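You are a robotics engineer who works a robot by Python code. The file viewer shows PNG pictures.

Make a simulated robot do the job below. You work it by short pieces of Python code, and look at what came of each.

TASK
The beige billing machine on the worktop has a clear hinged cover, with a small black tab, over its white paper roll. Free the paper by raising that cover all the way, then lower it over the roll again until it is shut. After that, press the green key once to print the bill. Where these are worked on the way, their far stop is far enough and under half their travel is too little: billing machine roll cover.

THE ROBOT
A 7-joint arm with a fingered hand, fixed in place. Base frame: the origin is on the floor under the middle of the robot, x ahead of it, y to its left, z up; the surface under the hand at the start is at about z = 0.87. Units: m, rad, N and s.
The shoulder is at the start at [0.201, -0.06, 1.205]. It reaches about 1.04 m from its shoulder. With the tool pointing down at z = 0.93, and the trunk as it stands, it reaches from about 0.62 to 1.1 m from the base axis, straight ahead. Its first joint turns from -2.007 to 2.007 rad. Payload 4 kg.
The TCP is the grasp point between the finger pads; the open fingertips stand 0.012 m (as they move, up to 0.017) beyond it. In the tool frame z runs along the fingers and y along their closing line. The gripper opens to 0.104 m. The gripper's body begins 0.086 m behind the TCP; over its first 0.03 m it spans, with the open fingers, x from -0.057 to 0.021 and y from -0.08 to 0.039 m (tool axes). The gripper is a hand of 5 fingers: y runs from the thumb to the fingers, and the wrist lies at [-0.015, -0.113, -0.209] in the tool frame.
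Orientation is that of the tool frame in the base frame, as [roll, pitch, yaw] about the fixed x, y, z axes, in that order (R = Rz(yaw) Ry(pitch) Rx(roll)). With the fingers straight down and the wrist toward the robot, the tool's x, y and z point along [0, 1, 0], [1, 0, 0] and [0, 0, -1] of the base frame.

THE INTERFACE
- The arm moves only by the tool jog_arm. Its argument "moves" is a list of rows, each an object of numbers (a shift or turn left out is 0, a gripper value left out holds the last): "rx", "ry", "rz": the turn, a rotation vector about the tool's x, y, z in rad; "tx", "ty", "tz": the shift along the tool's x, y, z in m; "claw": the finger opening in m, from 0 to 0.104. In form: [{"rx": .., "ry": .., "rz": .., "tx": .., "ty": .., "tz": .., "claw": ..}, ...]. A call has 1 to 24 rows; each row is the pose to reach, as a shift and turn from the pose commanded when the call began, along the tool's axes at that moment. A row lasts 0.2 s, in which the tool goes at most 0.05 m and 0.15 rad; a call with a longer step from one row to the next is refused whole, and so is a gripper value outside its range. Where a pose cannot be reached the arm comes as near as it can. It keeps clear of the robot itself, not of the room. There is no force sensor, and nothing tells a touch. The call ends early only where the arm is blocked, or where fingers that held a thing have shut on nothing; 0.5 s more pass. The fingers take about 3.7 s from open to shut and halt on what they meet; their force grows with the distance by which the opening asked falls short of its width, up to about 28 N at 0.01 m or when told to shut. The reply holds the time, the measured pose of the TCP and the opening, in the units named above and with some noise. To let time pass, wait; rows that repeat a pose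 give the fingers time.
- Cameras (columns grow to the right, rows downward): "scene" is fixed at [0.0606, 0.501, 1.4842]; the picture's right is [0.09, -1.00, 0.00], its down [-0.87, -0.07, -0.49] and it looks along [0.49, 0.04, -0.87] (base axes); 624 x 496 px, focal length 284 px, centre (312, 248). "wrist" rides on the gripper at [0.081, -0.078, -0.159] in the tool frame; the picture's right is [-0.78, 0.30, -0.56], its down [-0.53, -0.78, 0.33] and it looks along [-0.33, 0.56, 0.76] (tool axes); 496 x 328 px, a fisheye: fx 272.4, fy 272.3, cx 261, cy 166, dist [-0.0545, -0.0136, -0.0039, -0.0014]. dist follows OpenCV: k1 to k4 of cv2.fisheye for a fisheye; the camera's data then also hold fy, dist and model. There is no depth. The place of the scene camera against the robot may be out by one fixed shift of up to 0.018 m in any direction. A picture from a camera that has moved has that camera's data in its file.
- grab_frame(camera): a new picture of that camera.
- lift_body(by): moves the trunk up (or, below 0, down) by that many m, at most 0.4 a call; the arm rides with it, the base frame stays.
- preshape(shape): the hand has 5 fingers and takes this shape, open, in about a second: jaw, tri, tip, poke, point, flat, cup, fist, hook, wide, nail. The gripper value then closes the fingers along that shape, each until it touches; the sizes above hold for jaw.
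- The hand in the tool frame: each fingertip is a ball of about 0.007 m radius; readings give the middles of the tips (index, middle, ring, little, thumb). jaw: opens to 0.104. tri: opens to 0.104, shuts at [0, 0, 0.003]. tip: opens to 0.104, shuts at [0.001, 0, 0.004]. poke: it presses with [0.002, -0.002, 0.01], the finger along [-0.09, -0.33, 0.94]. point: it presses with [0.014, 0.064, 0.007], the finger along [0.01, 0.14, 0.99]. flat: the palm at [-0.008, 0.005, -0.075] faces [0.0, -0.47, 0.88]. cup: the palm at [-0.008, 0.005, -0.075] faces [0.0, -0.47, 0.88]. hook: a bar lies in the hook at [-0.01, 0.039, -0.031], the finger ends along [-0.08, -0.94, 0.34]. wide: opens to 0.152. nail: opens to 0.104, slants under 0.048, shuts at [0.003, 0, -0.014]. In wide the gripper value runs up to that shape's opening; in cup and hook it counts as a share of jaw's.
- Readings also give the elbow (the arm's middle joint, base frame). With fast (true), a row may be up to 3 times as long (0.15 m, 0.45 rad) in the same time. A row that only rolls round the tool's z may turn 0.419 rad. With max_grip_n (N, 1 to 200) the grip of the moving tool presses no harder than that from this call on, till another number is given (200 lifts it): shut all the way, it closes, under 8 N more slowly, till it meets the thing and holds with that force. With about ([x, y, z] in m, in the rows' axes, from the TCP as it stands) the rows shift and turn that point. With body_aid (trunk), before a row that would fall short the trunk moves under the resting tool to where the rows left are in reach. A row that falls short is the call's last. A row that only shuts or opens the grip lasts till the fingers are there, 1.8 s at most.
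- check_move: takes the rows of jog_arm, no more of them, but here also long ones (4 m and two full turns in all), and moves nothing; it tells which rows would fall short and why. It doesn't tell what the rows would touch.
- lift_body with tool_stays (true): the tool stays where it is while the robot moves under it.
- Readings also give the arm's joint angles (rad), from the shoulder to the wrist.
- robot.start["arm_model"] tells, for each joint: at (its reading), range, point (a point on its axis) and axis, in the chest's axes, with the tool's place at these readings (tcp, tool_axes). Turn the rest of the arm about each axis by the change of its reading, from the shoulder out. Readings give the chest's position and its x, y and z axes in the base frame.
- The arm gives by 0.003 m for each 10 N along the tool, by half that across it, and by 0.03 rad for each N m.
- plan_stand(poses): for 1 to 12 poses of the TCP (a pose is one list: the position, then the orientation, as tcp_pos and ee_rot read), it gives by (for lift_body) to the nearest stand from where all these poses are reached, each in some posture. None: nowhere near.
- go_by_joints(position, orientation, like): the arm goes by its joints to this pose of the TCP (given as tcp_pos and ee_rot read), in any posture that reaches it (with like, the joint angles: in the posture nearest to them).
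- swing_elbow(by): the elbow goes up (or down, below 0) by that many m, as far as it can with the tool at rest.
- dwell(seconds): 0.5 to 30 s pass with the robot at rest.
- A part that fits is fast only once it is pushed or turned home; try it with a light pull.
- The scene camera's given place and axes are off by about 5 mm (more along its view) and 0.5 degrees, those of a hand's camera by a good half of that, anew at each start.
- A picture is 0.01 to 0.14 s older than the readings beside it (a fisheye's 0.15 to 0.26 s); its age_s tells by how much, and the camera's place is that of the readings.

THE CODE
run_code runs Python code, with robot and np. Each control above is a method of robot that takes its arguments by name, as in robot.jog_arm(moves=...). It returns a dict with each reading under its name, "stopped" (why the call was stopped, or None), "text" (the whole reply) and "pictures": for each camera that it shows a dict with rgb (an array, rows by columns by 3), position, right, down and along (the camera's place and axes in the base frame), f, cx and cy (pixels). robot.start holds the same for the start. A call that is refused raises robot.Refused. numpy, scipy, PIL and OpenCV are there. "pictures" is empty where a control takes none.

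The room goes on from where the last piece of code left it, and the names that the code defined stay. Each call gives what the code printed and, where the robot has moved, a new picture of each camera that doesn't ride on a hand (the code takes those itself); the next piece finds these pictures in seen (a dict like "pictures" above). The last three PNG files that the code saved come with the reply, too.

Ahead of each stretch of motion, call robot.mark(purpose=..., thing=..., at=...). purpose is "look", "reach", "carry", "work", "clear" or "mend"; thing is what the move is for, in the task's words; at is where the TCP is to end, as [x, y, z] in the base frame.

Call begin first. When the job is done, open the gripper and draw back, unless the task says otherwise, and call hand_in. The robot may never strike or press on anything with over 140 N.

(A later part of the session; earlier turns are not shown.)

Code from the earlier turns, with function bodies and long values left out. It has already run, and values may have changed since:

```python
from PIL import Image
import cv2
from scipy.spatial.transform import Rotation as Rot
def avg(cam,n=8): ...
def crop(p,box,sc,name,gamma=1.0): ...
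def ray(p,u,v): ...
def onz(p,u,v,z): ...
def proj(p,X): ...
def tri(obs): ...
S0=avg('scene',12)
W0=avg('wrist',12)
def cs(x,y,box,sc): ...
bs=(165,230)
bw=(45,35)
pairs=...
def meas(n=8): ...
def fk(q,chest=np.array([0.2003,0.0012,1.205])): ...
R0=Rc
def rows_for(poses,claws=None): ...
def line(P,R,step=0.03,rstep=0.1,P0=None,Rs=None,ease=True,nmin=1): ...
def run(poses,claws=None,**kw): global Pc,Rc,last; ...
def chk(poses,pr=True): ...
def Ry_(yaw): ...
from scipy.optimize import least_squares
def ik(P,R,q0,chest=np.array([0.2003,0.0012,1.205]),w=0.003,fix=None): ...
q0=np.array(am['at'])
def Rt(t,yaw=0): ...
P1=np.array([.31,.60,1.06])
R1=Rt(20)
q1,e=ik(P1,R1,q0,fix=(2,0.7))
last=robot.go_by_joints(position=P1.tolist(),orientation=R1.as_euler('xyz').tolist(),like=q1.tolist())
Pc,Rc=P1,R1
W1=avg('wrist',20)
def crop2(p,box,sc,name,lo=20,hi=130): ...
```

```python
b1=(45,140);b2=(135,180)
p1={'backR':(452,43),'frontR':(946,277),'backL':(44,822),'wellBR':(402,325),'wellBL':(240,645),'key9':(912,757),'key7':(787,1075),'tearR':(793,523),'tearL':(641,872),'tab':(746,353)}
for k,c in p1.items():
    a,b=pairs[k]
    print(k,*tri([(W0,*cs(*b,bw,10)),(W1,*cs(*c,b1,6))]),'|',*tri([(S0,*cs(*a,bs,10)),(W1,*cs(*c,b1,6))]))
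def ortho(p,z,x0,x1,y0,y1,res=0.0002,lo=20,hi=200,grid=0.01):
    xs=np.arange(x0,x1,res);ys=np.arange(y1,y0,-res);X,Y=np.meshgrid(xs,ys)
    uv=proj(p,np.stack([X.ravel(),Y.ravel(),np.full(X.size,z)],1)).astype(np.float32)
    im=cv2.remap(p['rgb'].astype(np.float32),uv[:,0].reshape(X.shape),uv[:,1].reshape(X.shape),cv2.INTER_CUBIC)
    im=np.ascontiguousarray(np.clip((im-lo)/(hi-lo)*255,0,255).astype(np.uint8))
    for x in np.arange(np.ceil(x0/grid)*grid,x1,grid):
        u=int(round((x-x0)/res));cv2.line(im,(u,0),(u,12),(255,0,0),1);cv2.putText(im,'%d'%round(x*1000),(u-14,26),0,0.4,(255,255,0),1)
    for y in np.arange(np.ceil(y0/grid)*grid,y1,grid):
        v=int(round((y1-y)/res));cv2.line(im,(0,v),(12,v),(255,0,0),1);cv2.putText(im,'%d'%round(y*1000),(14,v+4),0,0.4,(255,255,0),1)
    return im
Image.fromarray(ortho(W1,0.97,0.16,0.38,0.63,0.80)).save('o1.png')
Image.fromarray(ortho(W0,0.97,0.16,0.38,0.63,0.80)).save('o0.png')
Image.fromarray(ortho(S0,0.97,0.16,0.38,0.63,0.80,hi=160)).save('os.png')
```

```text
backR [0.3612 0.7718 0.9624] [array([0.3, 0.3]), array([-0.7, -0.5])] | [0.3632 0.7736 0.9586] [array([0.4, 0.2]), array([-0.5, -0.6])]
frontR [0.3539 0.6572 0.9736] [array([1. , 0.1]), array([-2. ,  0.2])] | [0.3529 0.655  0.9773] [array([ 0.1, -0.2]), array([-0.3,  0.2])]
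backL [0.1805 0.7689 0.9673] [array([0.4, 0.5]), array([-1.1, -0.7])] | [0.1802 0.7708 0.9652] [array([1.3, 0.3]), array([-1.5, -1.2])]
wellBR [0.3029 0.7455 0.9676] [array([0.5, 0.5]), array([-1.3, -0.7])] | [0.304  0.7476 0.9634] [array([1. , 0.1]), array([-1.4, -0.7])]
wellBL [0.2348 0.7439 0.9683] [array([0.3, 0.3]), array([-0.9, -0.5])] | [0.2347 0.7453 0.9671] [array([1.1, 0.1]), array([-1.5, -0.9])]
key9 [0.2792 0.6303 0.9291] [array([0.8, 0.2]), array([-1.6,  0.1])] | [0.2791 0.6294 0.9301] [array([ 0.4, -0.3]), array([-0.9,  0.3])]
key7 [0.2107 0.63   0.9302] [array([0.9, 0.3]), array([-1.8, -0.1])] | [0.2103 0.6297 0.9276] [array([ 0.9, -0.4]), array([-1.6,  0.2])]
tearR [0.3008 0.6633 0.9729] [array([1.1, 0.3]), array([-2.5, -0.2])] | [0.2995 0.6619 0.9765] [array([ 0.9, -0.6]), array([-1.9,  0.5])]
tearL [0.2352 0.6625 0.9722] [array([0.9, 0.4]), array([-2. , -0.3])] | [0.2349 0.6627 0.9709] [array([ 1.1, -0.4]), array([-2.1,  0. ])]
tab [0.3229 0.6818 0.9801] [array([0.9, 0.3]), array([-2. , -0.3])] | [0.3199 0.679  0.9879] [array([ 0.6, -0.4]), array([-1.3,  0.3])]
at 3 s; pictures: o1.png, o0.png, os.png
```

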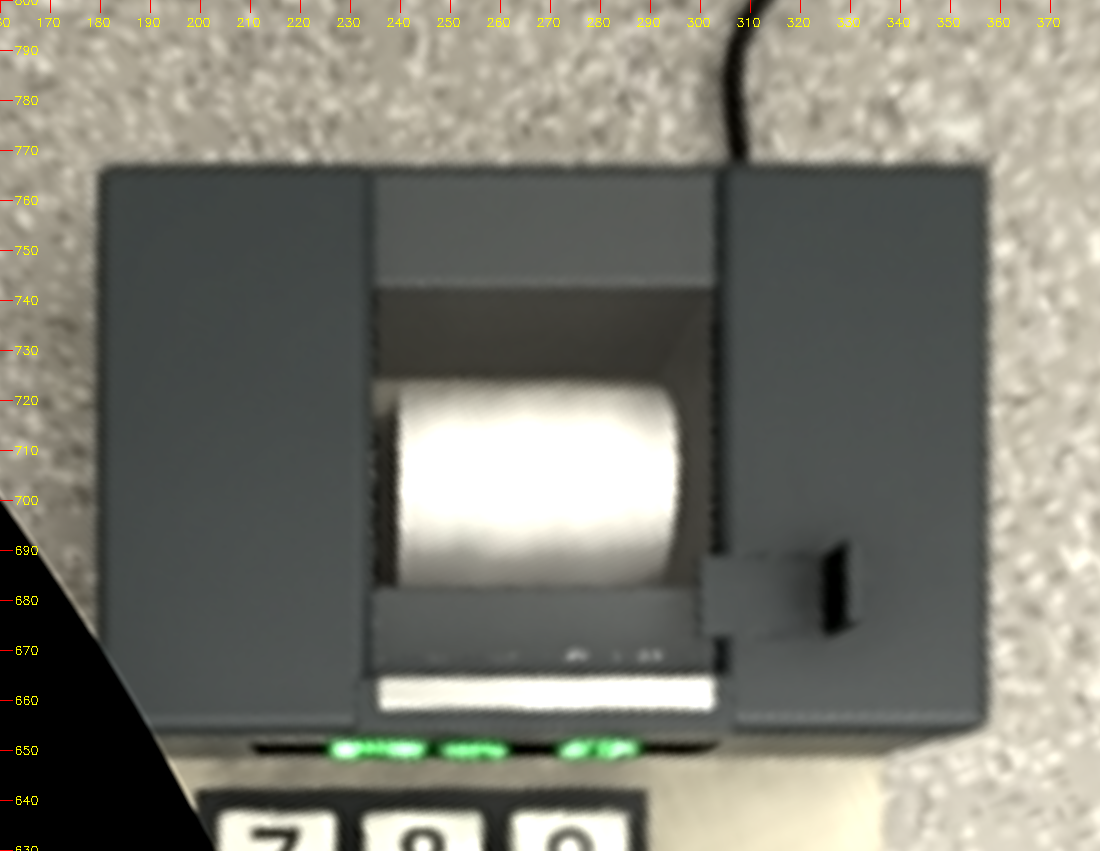

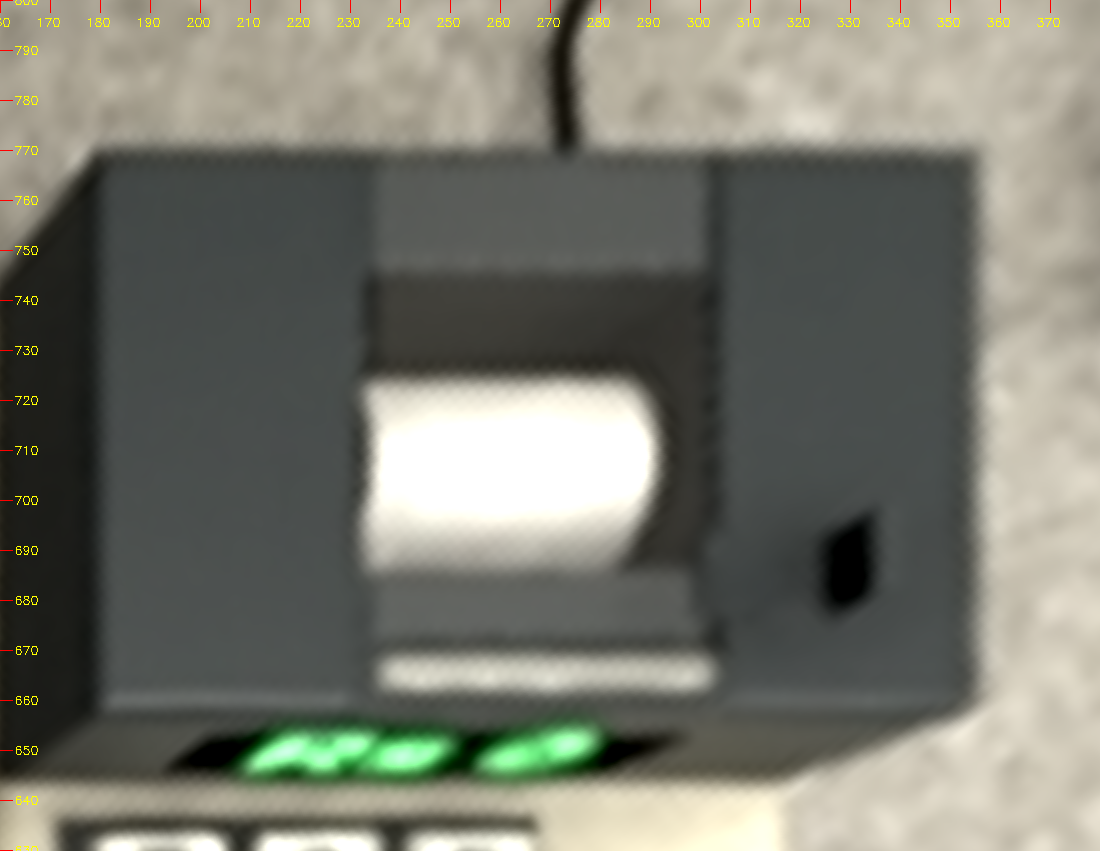

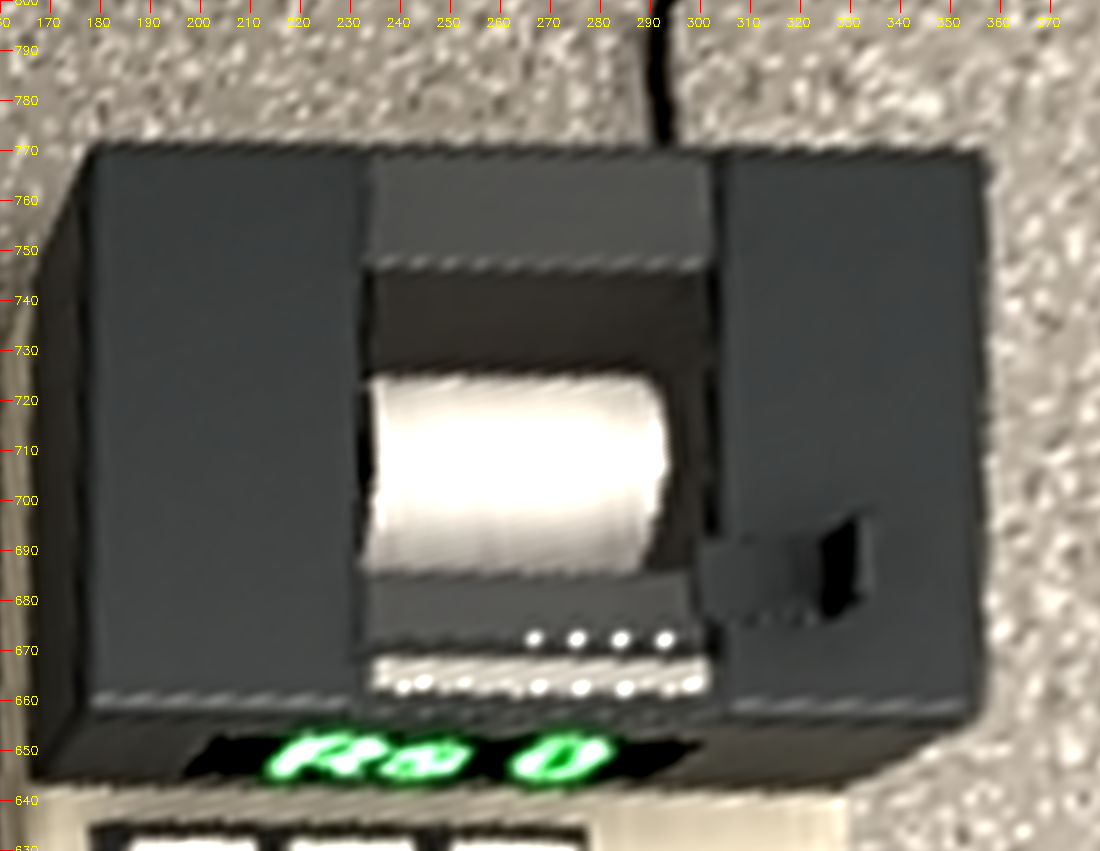

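```python
robot.mark(purpose='reach',thing='black tab of the roll cover',at=[0.326,0.680,0.985])
last=robot.preshape(shape='tip');print(last['text'])
def overlay(p,pts,box,sc,name,rad=None,gamma=0.7,lines=None):
    a=np.clip(255*(np.asarray(p['rgb'],float)/255)**gamma,0,255).astype(np.uint8)
    im=np.array(Image.fromarray(a).crop(box).resize(((box[2]-box[0])*sc,(box[3]-box[1])*sc),Image.BICUBIC))
    T=lambda X:tuple(int(round(c)) for c in (proj(p,X)[0]-box[:2]+.5)*sc-.5)
    for X in pts:
        cv2.circle(im,T(X),2,(255,0,0),-1)
        if rad: cv2.circle(im,T(X),int(rad/np.linalg.norm(X-p['position'])*p['f']*sc),(255,0,0),1)
    for L in (lines or []):
        for A,B in zip(L[:-1],L[1:]):
            qs=[T(A+(B-A)*s) for s in np.linspace(0,1,8)]
            for u,v in zip(qs[:-1],qs[1:]): cv2.line(im,u,v,(255,255,0),1)
    Image.fromarray(im).save(name)
def tips(): return Pc+Rc.apply(np.array(last['fingertips']))
W1b=avg('wrist',10)
overlay(W1b,tips(),(180,100,400,328),5,'w.png',0.007)
chk([([.326,.665,1.015],Rt(20)),([.326,.68,.985],Rt(20)),([.326,.715,1.04],Rt(15)),([.326,.78,1.058],Rt(10)),([.326,.795,1.055],Rt(5,15))])
```

```text
time_s: 4.3
tcp_pos: [0.3102, 0.601, 1.0595]
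ee_rot: [-3.139, -0.346, 1.573]
width: 0.0977
shape: tip
fingertips: [[0.0006, 0.0581, 0.0027], [-0.0092, -0.0035, -0.0452], [-0.0258, -0.0076, -0.0489], [-0.0374, -0.0094, -0.0559], [-0.0005, -0.0586, 0.0022]]
joint angles: [-1.115, 0.784, 0.66, 1.749, -1.464, 1.08, 2.695]
elbow: [0.3204, 0.2382, 1.482]
trunk travel left (down, up): [-0.74, 0.17]
chest position: [0.2011, 0.0014, 1.2037]
chest axes: [[1.0, 0.0, -0.0005], [0.0, 1.0, -0.0009], [0.0005, 0.0009, 1.0]]
every row is in reach
at 12 s; pictures: scene, w.png
```

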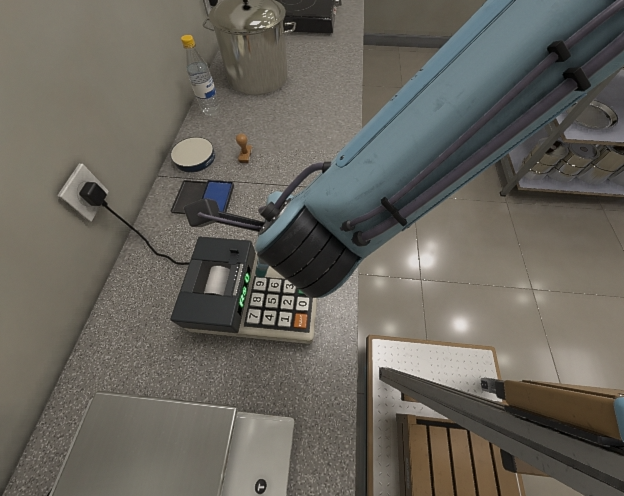

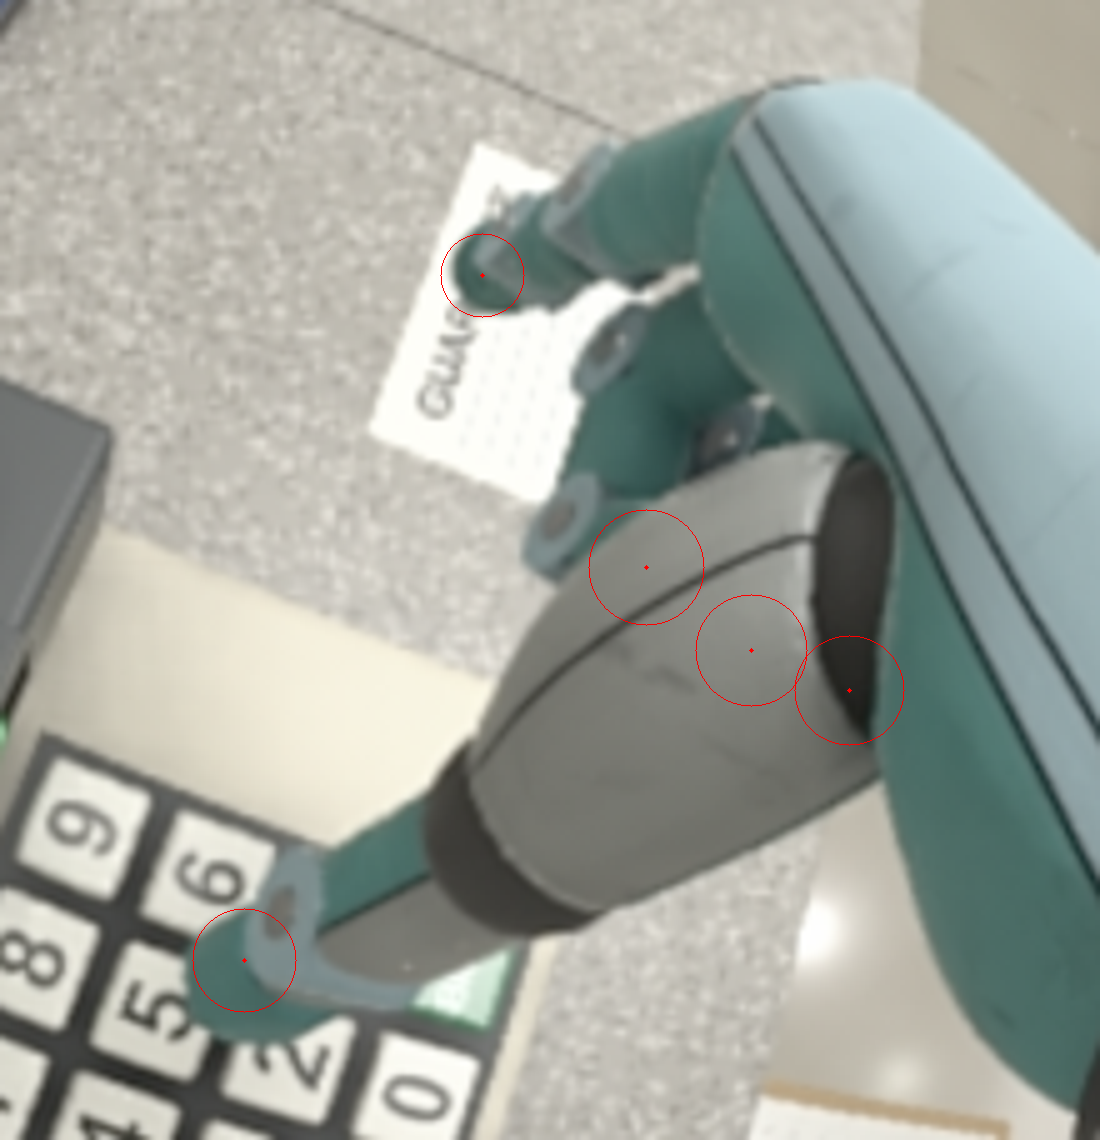

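```python
run(line([.326,.670,1.018],Rt(20),nmin=10),0.03)
W2=avg('wrist',12)
overlay(W2,tips()[[0,4]],(60,100,360,328),4,'w.png',0.007)
Image.fromarray(ortho(W2,0.97,0.16,0.38,0.63,0.80)).save('o1.png')
```

```text
time_s: 16.2
tcp_pos: [0.3259, 0.6713, 1.0175]
ee_rot: [-3.14, -0.345, 1.571]
width: 0.0294
shape: tip
fingertips: [[0.0003, 0.0206, 0.0041], [-0.0094, -0.004, -0.0474], [-0.025, -0.0066, -0.0547], [-0.0376, -0.0094, -0.0624], [0.0007, -0.0239, 0.003]]
joint angles: [-1.182, 0.962, 0.604, 1.482, -1.48, 1.08, 2.59]
elbow: [0.317, 0.2895, 1.42]
joints allow a turn about the tool's z of: [1.745, -5.061]
trunk travel left (down, up): [-0.74, 0.17]
chest position: [0.2011, 0.0016, 1.2037]
chest axes: [[1.0, 0.0, -0.0005], [0.0, 1.0, -0.001], [0.0005, 0.001, 1.0]]
cmd [0.326 0.67  1.018] [ 3.1416 -0.3491  1.5708] stopped: None
at 16 s; pictures: scene, w.png, o1.png
```

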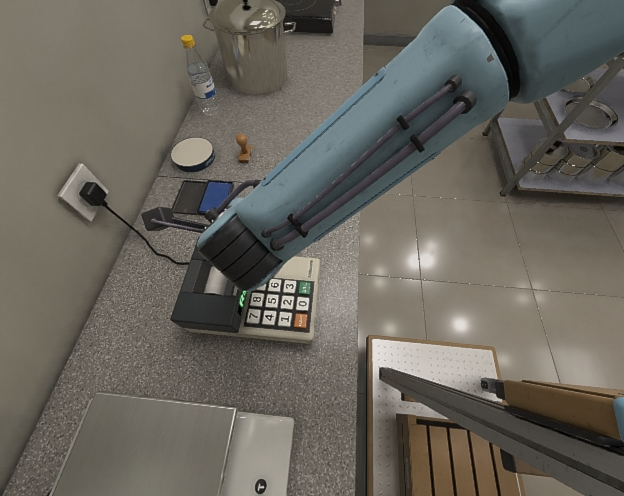

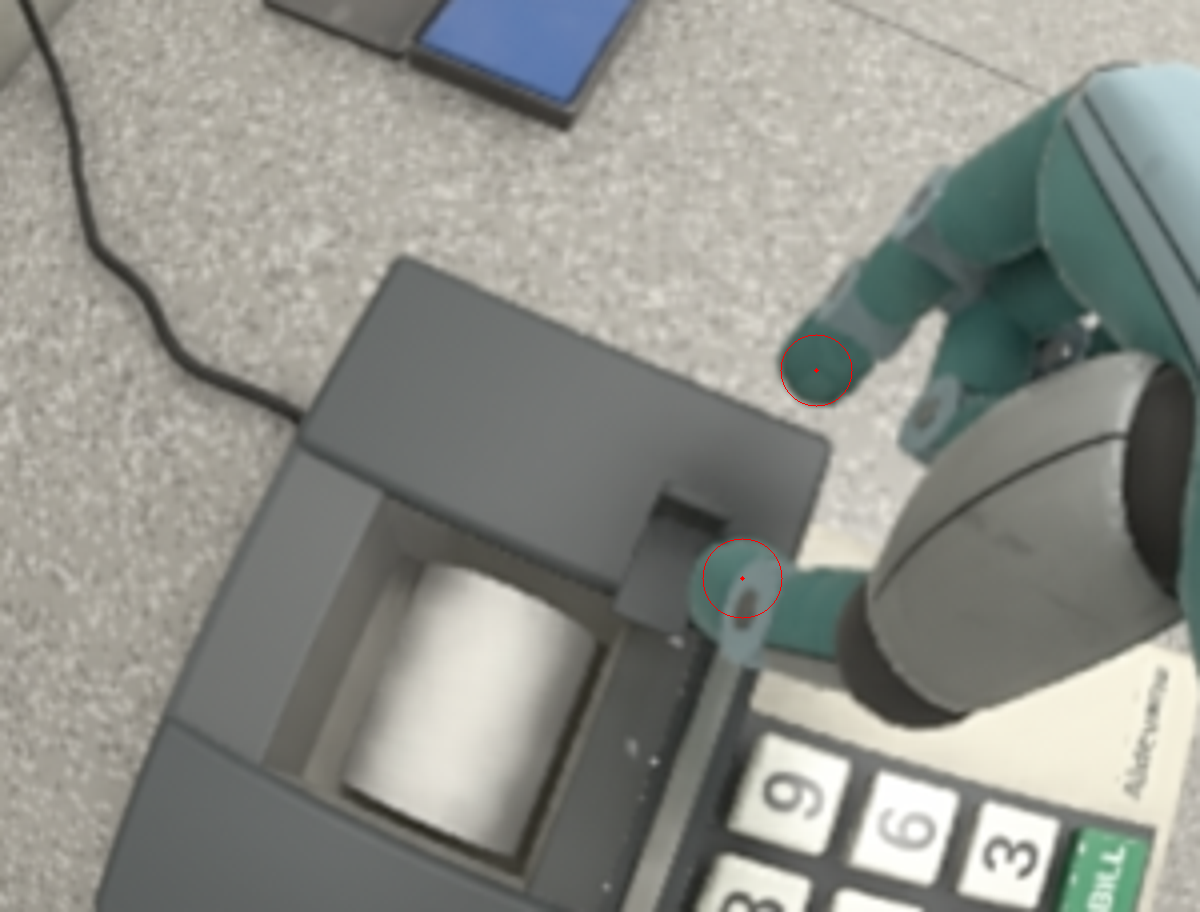

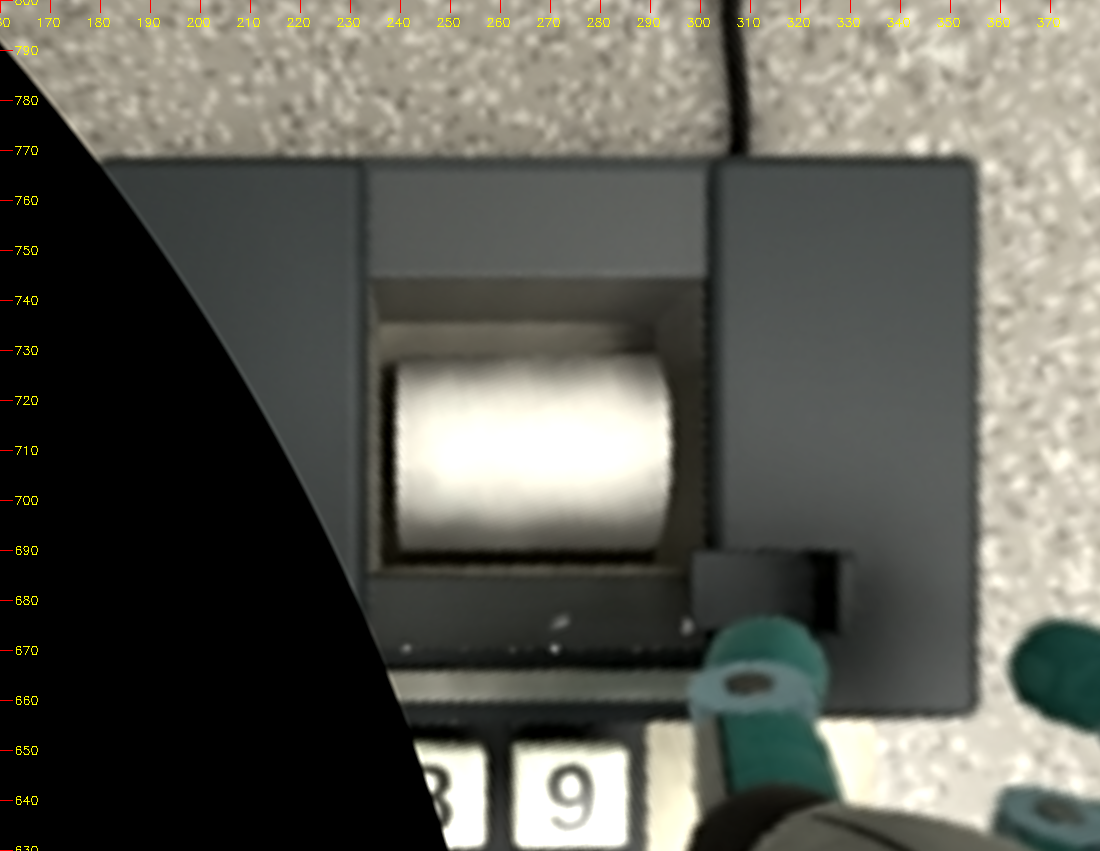

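```python
def patch(p,c,half,res):
    t=np.arange(-half,half+1)*res;X,Y=np.meshgrid(c[0]+t,c[1]+t)
    uv=proj(p,np.stack([X.ravel(),Y.ravel(),np.full(X.size,c[2])],1)).astype(np.float32)
    h,w=p['rgb'].shape[:2]
    if uv[:,0].min()<1 or uv[:,1].min()<1 or uv[:,0].max()>w-2 or uv[:,1].max()>h-2: return None
    return cv2.remap(p['rgb'].mean(2).astype(np.float32),uv[:,0].reshape(X.shape),uv[:,1].reshape(X.shape),cv2.INTER_CUBIC)
def match(pa,pb,c,half=20,srch=16,res=0.0005):
    a=patch(pa,c,half,res);b=patch(pb,c,half+srch,res)
    if a is None or b is None or a.std()<2: return None
    m=cv2.matchTemplate(b,a,cv2.TM_CCOEFF_NORMED);_,v,_,(i,j)=cv2.minMaxLoc(m)
    if not(0<i<2*srch and 0<j<2*srch): return None
    H=np.array([[m[j,i-1]-2*v+m[j,i+1],(m[j+1,i+1]+m[j-1,i-1]-m[j+1,i-1]-m[j-1,i+1])/4],[0,m[j-1,i]-2*v+m[j+1,i]]]);H[1,0]=H[0,1]
    ev=np.linalg.eigvalsh(-H)
    if ev[0]<0.12*ev[1]: return None
    d=-np.linalg.solve(H,[(m[j,i+1]-m[j,i-1])/2,(m[j+1,i]-m[j-1,i])/2])
    return v,np.array([c[0]+(i+d[0]-srch)*res,c[1]+(j+d[1]-srch)*res,c[2]])
named={'backR':(.357,.7665,.97),'backL':(.181,.7665,.97),'frontR':(.357,.656,.97),'wellBR':(.302,.743,.968),'wellBL':(.235,.743,.968),'tab':(.323,.680,.979)}
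for i,x in enumerate((.211,.245,.279)):
    for j,y in enumerate((.629,.598,.567,.536)): named['k%d%d'%(i,j)]=(x,y,.929)
for k,c in named.items():
    o=[]
    for A,B in ((W1,W2),(W1,W0),(W1,S0),(W2,W0)):
        m=match(A,B,c); o.append(None if m is None else (round(m[0],2),((m[1]-c)[:2]*1000).round(1).tolist()))
    print(k,o)
for c in [(x,y,.87) for x in (.2,.28,.36,.44,.52) for y in (.58,.66,.74,.84,.9)]:
    m=match(W1,W2,c,half=30,srch=20)
    if m: print(c,round(m[0],2),((m[1]-c)[:2]*1000).round(1))
for p in (W1,W1b,W2): print(p['position'],p['along'],p['right'])
```

```text
backR [(0.93, [-2.2, 1.2]), (0.96, [-2.2, 2.2]), (0.91, [-0.3, 2.7]), (0.93, [-0.0, 0.9])]
backL [None, (0.88, [-4.1, 2.8]), (0.9, [-3.4, 4.5]), None]
frontR [(0.84, [-4.2, 3.6]), (0.96, [-2.5, 3.4]), (0.93, [-1.2, 0.7]), (0.63, [0.4, 0.4])]
wellBR [(0.98, [-1.7, 1.7]), (0.94, [-0.4, 3.5]), (0.95, [-0.2, 3.6]), (0.95, [1.3, 1.8])]
wellBL [(0.84, [-1.6, 2.7]), (0.95, [0.2, 3.2]), (0.95, [-0.8, 3.9]), (0.58, [2.2, 1.1])]
tab [(0.84, [-1.8, 1.9]), (0.88, [-0.0, 3.6]), (0.94, [-0.4, 2.8]), (0.78, [1.8, 0.6])]
k00 [None, None, None, None]
k01 [None, None, None, None]
k02 [None, None, None, None]
k03 [None, None, None, None]
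k10 [None, (0.86, [-1.5, 3.8]), (0.94, [-2.5, 2.3]), None]
k11 [None, (0.67, [-1.9, 4.0]), (0.75, [-3.1, 2.2]), None]
k12 [None, (0.65, [-2.2, 3.4]), (0.64, [-3.7, 1.3]), None]
k13 [None, None, None, None]
k20 [(0.93, [-1.3, 2.5]), (0.88, [-1.8, 3.7]), (0.95, [-2.0, 2.0]), (0.82, [-0.4, 0.4])]
k21 [None, (0.55, [-1.4, 4.1]), (0.64, [-2.3, 1.8]), (0.73, [-0.1, 0.2])]
k22 [None, (0.37, [-3.1, 4.5]), (0.37, [-4.4, 1.9]), (0.82, [-0.5, 0.4])]
k23 [None, (0.61, [0.9, 6.5]), (0.63, [3.6, 2.5]), None]
(0.2, 0.84, 0.87) 0.96 [-1.4  0.5]
(0.2, 0.9, 0.87) 0.94 [-1.4  0.1]
(0.28, 0.84, 0.87) 0.96 [-1.7  0.5]
(0.28, 0.9, 0.87) 0.97 [-1.8  0.2]
(0.36, 0.84, 0.87) 0.95 [-2.   0.6]
(0.44, 0.74, 0.87) 0.92 [-2.2  1.2]
(0.44, 0.84, 0.87) 0.88 [-2.6  0.5]
(0.44, 0.9, 0.87) 0.9 [-2.5  0.3]
(0.52, 0.66, 0.87) 0.76 [-2.8  1.8]
(0.52, 0.74, 0.87) 0.8 [-3.1  1.3]
[0.2321 0.6218 1.237 ] [ 0.5542 -0.0558 -0.8305] [ 0.2976 -0.9185  0.2603]
[0.2321 0.6218 1.2371] [ 0.5542 -0.056  -0.8305] [ 0.2976 -0.9185  0.2605]
[0.2469 0.6931 1.1954] [ 0.5537 -0.0568 -0.8308] [ 0.2982 -0.918   0.2615]
at 16 s; pictures: none, as the robot has not moved
```

```python
views=[W0,W1,W2,S0]
tracks=[]
def add(c,grp,ref,thr=0.8,half=20,res=0.0005):
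    ob={ref:proj(views[ref],np.array(c))[0]}
    for i,V in enumerate(views):
        if i==ref: continue
        m=match(views[ref],V,c,half=half,srch=20,res=res)
        if m and m[0]>thr: ob[i]=proj(V,m[1])[0]
    if len(ob)>1: tracks.append((np.array(c),grp,ob))
for k in ('backR','backL','frontR'): add(named[k],1,1,0.87)
for k in ('wellBR','wellBL'): add(named[k],2,1,0.8)
add(named['tab'],3,1,0.8)
for x in (.211,.244,.277):
    for y in (.631,.600,.569,.538): add((x,y,.929),4,0,0.75,half=26)
for x in np.arange(.12,.6,.04):
    for y in np.arange(.46,.95,.04):
        if x<.42 and y<.82: continue
        add((x,y,.87),0,1,0.78,half=30,res=.0007)
print(len(tracks),[sum(i in t[2] for t in tracks) for i in range(4)])
def corr(p,e):
    q=dict(p);M=np.stack([p['right'],p['down'],p['along']],1);M2=M@Rot.from_rotvec(e[3:]).as_matrix()
    q['position']=p['position']+M@e[:3];q['right'],q['down'],q['along']=M2.T;return q
tipobs=[(W2,np.array([0.3259,0.6713,1.0175])+Rot.from_euler('xyz',[-3.14,-0.345,1.571]).apply([0.0003,0.0206,0.0041]),cs(819,369,(60,100),4)),
        (W1b,np.array([0.3102,0.601,1.0595])+Rot.from_euler('xyz',[-3.139,-0.346,1.573]).apply([0.0006,0.0581,0.0027]),cs(491,271,(180,100),5))]
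def res_(x):
    ew,es,ev,zs,xy=x[:6],x[6:12],x[12:30].reshape(3,6),x[30:35],x[35:].reshape(-1,2)
    Vs=[corr(views[i],ew+ev[i]) for i in range(3)]+[corr(S0,es)]
    r=[ew[:3]/.002,ew[3:]/.004,es[:3]/.008,es[3:]/.008,ev[:,:3].ravel()/.0005,ev[:,3:].ravel()/.001]
    X=np.c_[xy,zs[[t[1] for t in tracks]]]
    for i,V in enumerate(Vs):
        idx=[n for n,t in enumerate(tracks) if i in t[2]]
        r.append(((proj(V,X[idx])-[tracks[n][2][i] for n in idx])/0.3).ravel())
    for V,Xt,uv in tipobs: r.append((proj(corr(V,ew),Xt)[0]-uv)/0.8)
    return np.concatenate(r)
x0=np.r_[np.zeros(30),.87,.97,.968,.979,.929,np.array([t[0][:2] for t in tracks]).ravel()]
sol=least_squares(res_,x0,loss='soft_l1',x_scale=0.001);x=sol.x
sd=np.sqrt(np.diag(np.linalg.inv(sol.jac.T@sol.jac)))
print('ew',x[:6],'es',x[6:12],'\nev',x[12:30].reshape(3,6),'\nz',x[30:35],sd[30:35],np.sqrt(np.mean(sol.fun**2)))
for t,xy in zip(tracks,x[35:].reshape(-1,2)):
    if t[1]: print(t[1],xy,list(t[2]))
EW=x[:6].copy();ES=x[6:12].copy();EV=x[12:30].reshape(3,6).copy();ZS=x[30:35].copy()
ims=[ortho(corr(views[i],EW+EV[i]),ZS[1]+.003,0.285,0.345,0.655,0.71,res=.0001,hi=130,grid=.005) for i in range(3)]+[ortho(corr(S0,ES),ZS[1]+.003,0.285,0.345,0.655,0.71,res=.0001,hi=110,lo=10,grid=.005)]
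Image.fromarray(np.vstack([np.hstack(ims[:2]),np.hstack(ims[2:])])).save('o1.png')
```

```text
66 [33, 56, 46, 56]
ew [-0.0027 -0.0002  0.0005 -0.0018  0.0025  0.0006] es [-0.0004 -0.0027  0.0114 -0.0057 -0.0061 -0.0067] 
ev [[ 0.0001  0.0001 -0.0001  0.0003  0.0003  0.0002]
 [-0.0023  0.0002  0.0004 -0.0009  0.0001 -0.0005]
 [ 0.0009 -0.0003 -0.0002  0.0003 -0.0001  0.0004]] 
z [0.8731 0.9653 0.9679 0.9795 0.9271] [0.0024 0.0023 0.0022 0.0023 0.0023] 0.43169961820257385
1 [0.3568 0.7705] [1, 0, 2, 3]
1 [0.1791 0.7717] [1, 0, 3]
1 [0.3567 0.6598] [1, 0, 3]
2 [0.3002 0.7457] [1, 0, 2, 3]
2 [0.2338 0.7461] [1, 0, 2, 3]
3 [0.3207 0.6831] [1, 0, 2, 3]
4 [0.2111 0.6315] [0, 3]
4 [0.2111 0.6004] [0, 3]
4 [0.211  0.5694] [0, 3]
4 [0.211  0.5384] [0, 3]
4 [0.244  0.6314] [0, 1, 3]
4 [0.2441 0.6003] [0, 3]
4 [0.2439 0.5694] [0, 3]
4 [0.244  0.5383] [0, 3]
4 [0.2771 0.6313] [0, 1, 3]
4 [0.2769 0.6002] [0, 3]
4 [0.2771 0.5691] [0, 3]
4 [0.2772 0.5381] [0, 3]
at 16 s; pictures: o1.png
```

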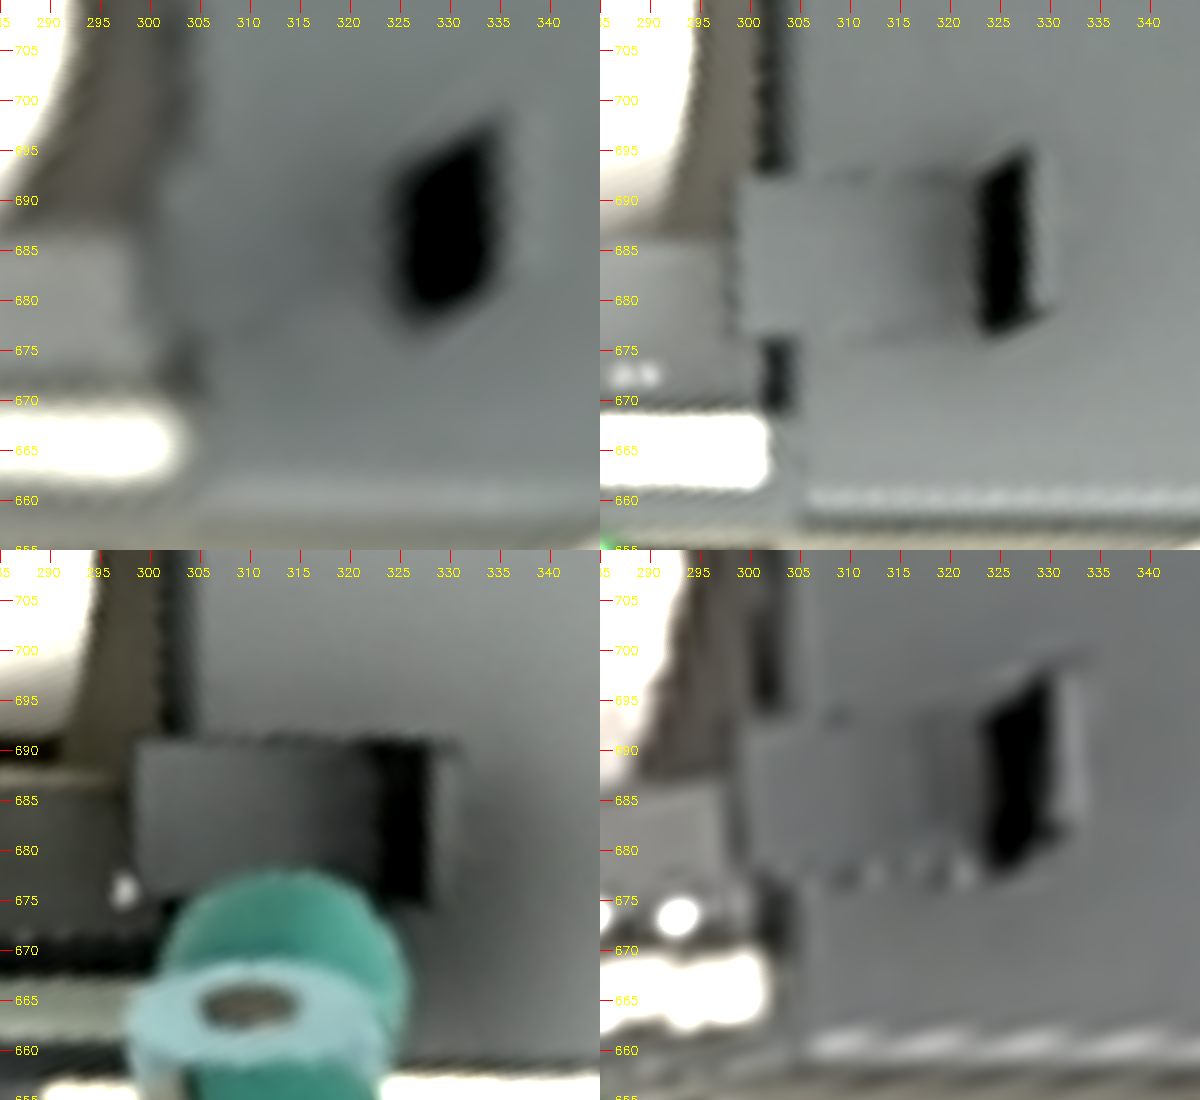

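```python
robot.mark(purpose='reach',thing='black tab of the roll cover',at=[0.3225,0.679,0.9845])
run(line([.3225,.679,.9845],Rt(20),nmin=5),0.018)
W3=corr(avg('wrist',8),EW)
def mpose(): return np.array(last['tcp_pos']),Rot.from_euler('xyz',last['ee_rot'])
def tips():
    P,R=mpose(); return P+R.apply(np.array(last['fingertips']))
overlay(W3,tips()[[0,4]],(190,160,310,280),8,'w.png',0.007,0.6)
```

```text
time_s: 17.5
tcp_pos: [0.3215, 0.6788, 0.9848]
ee_rot: [-3.14, -0.345, 1.571]
width: 0.0159
shape: tip
fingertips: [[0.0005, 0.0155, 0.0043], [-0.0094, -0.004, -0.0474], [-0.025, -0.0066, -0.0547], [-0.0364, -0.0078, -0.0619], [0.0001, -0.0175, 0.0032]]
joint angles: [-1.199, 1.028, 0.595, 1.449, -1.522, 1.075, 2.623]
elbow: [0.318, 0.3009, 1.3949]
joints allow a turn about the tool's z of: [1.571, -5.236]
trunk travel left (down, up): [-0.74, 0.17]
chest position: [0.201, 0.0017, 1.2039]
chest axes: [[1.0, 0.0, -0.0005], [0.0, 1.0, -0.0011], [0.0005, 0.0011, 1.0]]
cmd [0.3225 0.679  0.9845] [ 3.1416 -0.3491  1.5708] stopped: None
at 18 s; pictures: scene, w.png
```

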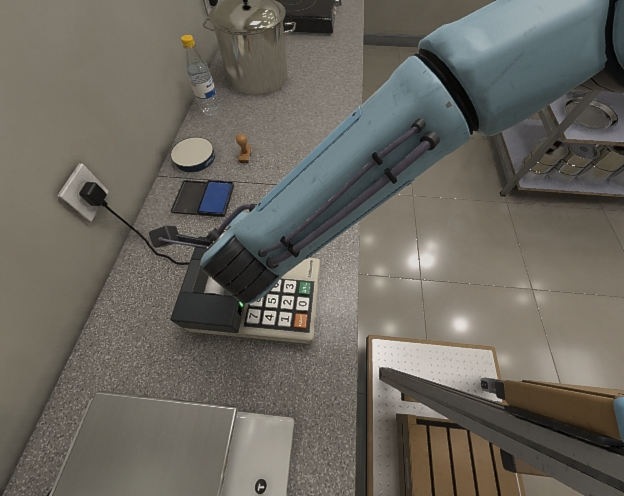

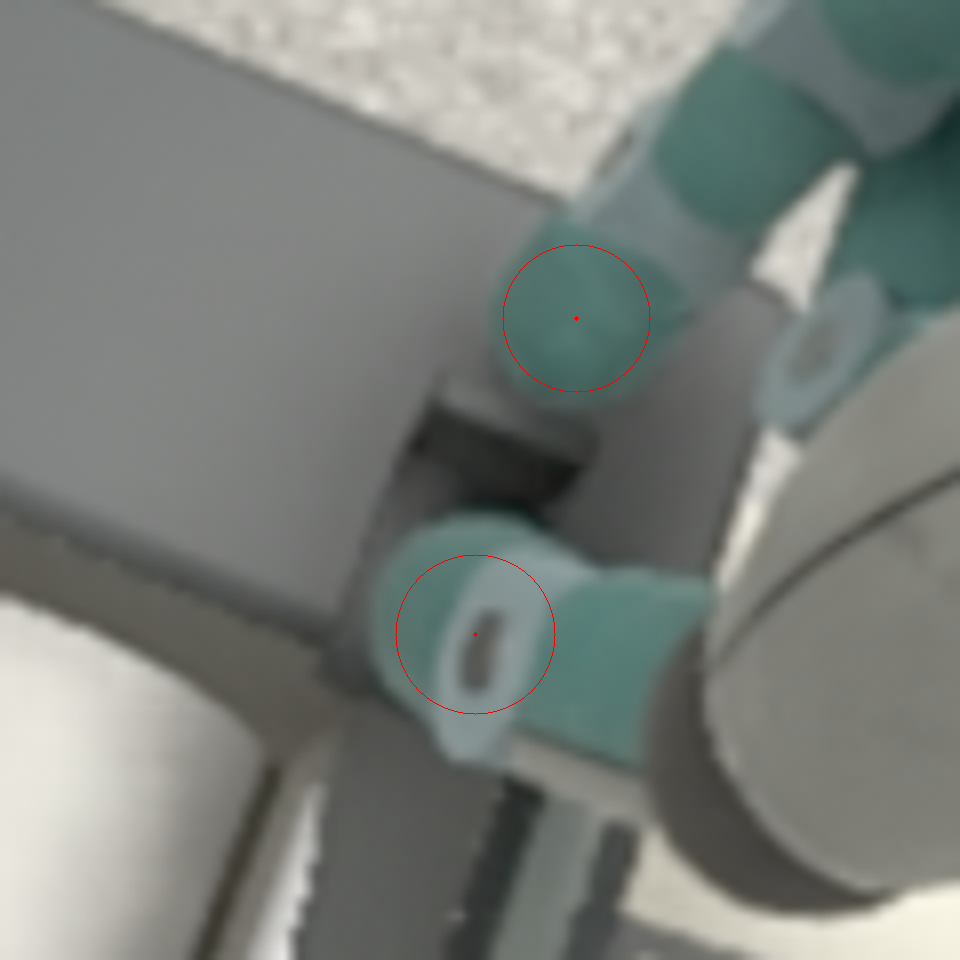

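```python
run([(Pc,Rc)],0.0,max_grip_n=12)
W4=corr(avg('wrist',8),EW)
overlay(W4,tips()[[0,4]],(190,160,310,280),8,'w.png',0.007,0.6)
Image.fromarray(ortho(W4,0.969,0.2,0.38,0.63,0.80)).save('o1.png')
print(tips()[[0,4]])
```

```text
time_s: 18.9
tcp_pos: [0.3236, 0.6785, 0.9853]
ee_rot: [-3.14, -0.345, 1.572]
width: 0.0018
shape: tip
fingertips: [[0.0013, 0.0092, 0.0038], [-0.0098, -0.0032, -0.0516], [-0.025, -0.0072, -0.0588], [-0.0361, -0.0079, -0.0659], [0.0002, -0.0056, 0.0016]]
joint angles: [-1.199, 1.028, 0.595, 1.449, -1.524, 1.075, 2.623]
elbow: [0.3165, 0.3, 1.3959]
joints allow a turn about the tool's z of: [1.571, -5.236]
trunk travel left (down, up): [-0.74, 0.17]
chest position: [0.2012, 0.0017, 1.2039]
chest axes: [[1.0, 0.0, -0.0006], [0.0, 1.0, -0.0011], [0.0006, 0.0011, 1.0]]
cmd [0.3225 0.679  0.9845] [ 3.1416 -0.3491  1.5708] stopped: None
[[0.3328 0.681  0.9821]
 [0.318  0.6792 0.9839]]
at 19 s; pictures: scene, w.png, o1.png
```

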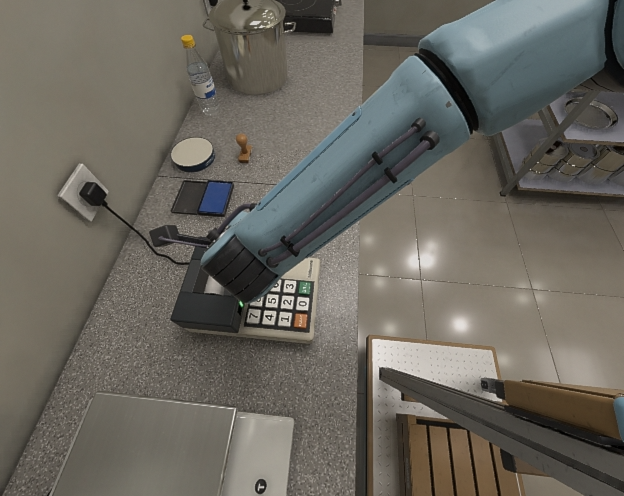

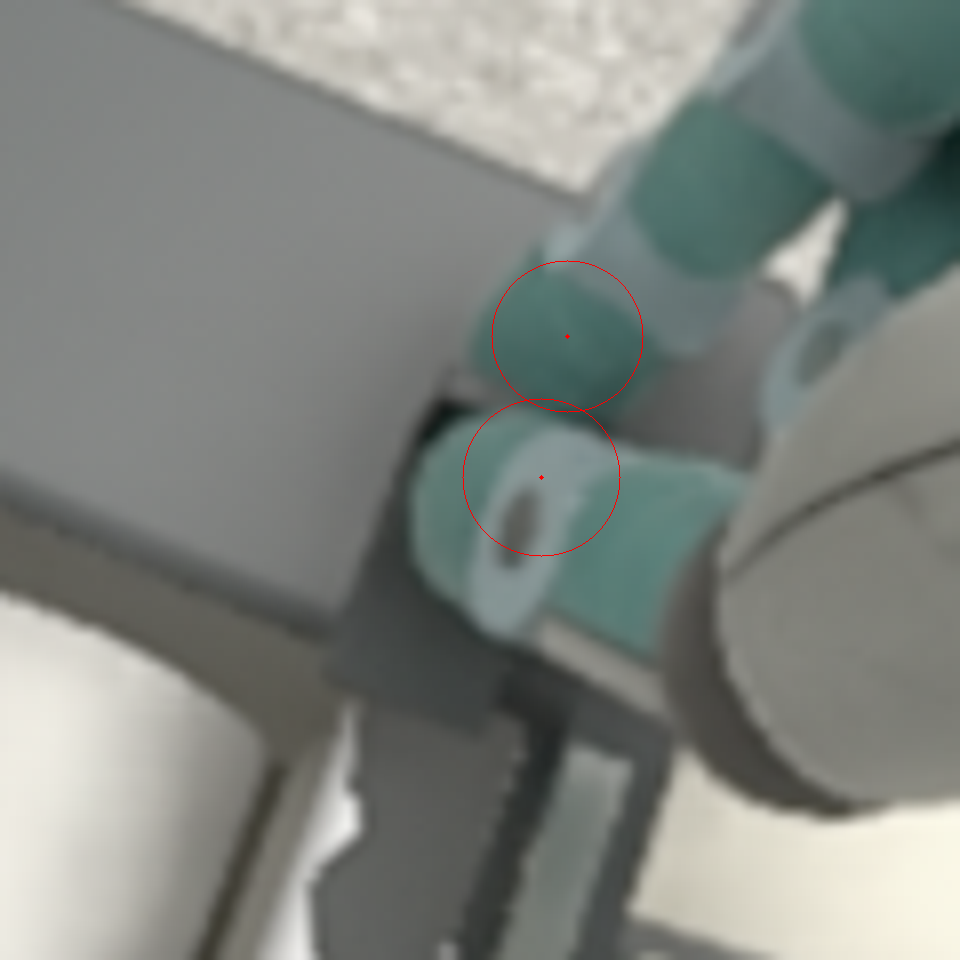

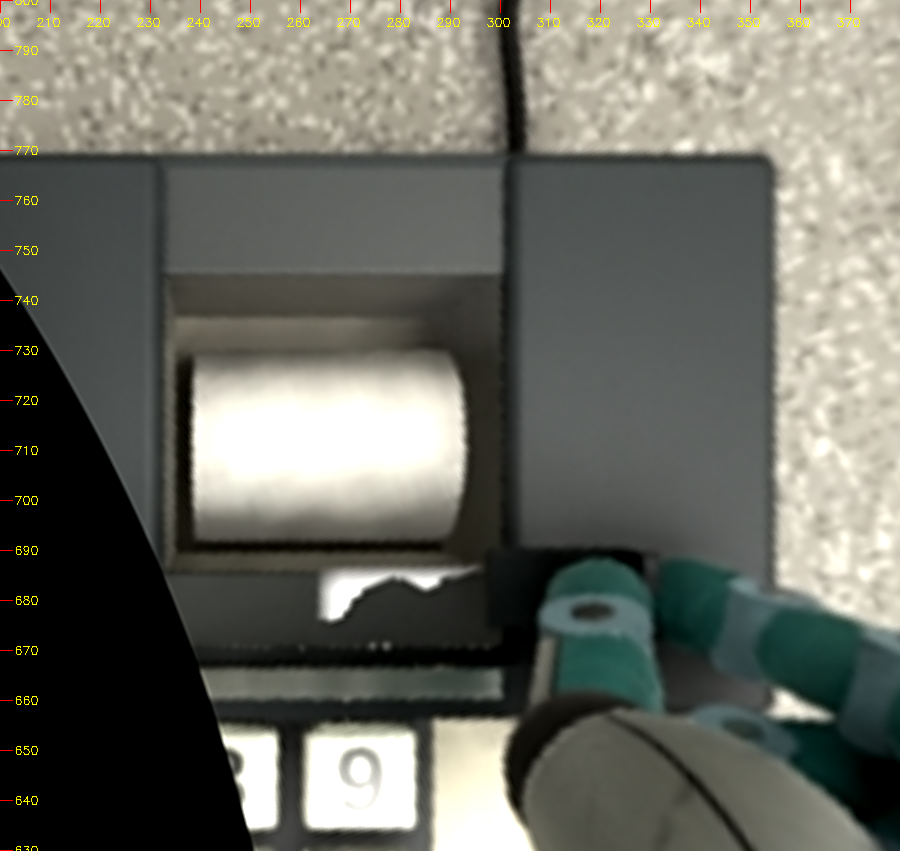

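```python
g=np.array([0.0008,0,0.0035])
G0=Pc+Rc.apply(g); G0[0]=0.323; print(G0)
H=np.array([0,0.7675,0.967])
def rotc(X,th,H_=None):
    H_=H if H_ is None else H_
    return H_+Rot.from_euler('x',-th,degrees=True).apply(np.asarray(X)-H_)
def arcpose(th):
    R=Rt(20-0.13*th); return (rotc(G0,th)-R.apply(g),R)
chk([arcpose(t) for t in range(5,111,5)])
robot.mark(purpose='work',thing='billing machine roll cover (raise it)',at=arcpose(90)[0].tolist())
run([arcpose(t) for t in (1.5,4,7.5,11.5,16,20.5,24.5,28,30)])
def coverlines(th):
    cv_=[(.233,.670,.969),(.301,.670,.969),(.301,.768,.969),(.233,.768,.969),(.233,.670,.969)]
    st=[(.297,.675,.972),(.321,.675,.972),(.321,.675,.986),(.321,.691,.986),(.321,.691,.972),(.297,.691,.972),(.297,.675,.972)]
    return [rotc(cv_,th),rotc(st,th)]
W5=corr(avg('wrist',8),EW)
overlay(W5,[],(100,140,320,328),5,'w.png',None,0.6)
overlay(W5,[],(100,140,320,328),5,'w2.png',None,0.6,coverlines(30))
```

```text
[0.323  0.6809 0.9815]
would fall short: row 20, 21, 22 (row 20: the arm is stretched; short by 0.01 m and 0.017 rad; no clear posture reaches the last pose from here; it does with the tool turned by [0.524, 0.0, 0.0] rad about the base axes; with body_aid the robot looks for a place from which the rows are in reach)
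time_s: 21.2
tcp_pos: [0.3237, 0.6977, 1.0261]
ee_rot: [3.138, -0.277, 1.571]
width: 0.0012
shape: tip
fingertips: [[0.0013, 0.0092, 0.0038], [-0.0084, -0.002, -0.059], [-0.025, -0.0054, -0.0655], [-0.0367, -0.0059, -0.0698], [0.0011, -0.0054, 0.0018]]
joint angles: [-1.22, 1.026, 0.623, 1.302, -1.405, 1.169, 2.416]
elbow: [0.3078, 0.303, 1.3962]
joints allow a turn about the tool's z of: [1.222, -3.665]
trunk travel left (down, up): [-0.74, 0.17]
chest position: [0.2011, 0.0016, 1.2039]
chest axes: [[1.0, 0.0, -0.0006], [0.0, 1.0, -0.001], [0.0006, 0.001, 1.0]]
cmd [0.323 0.698 1.026] [ 3.1416 -0.281   1.5708] stopped: None
at 21 s; pictures: scene, w.png, w2.png
```

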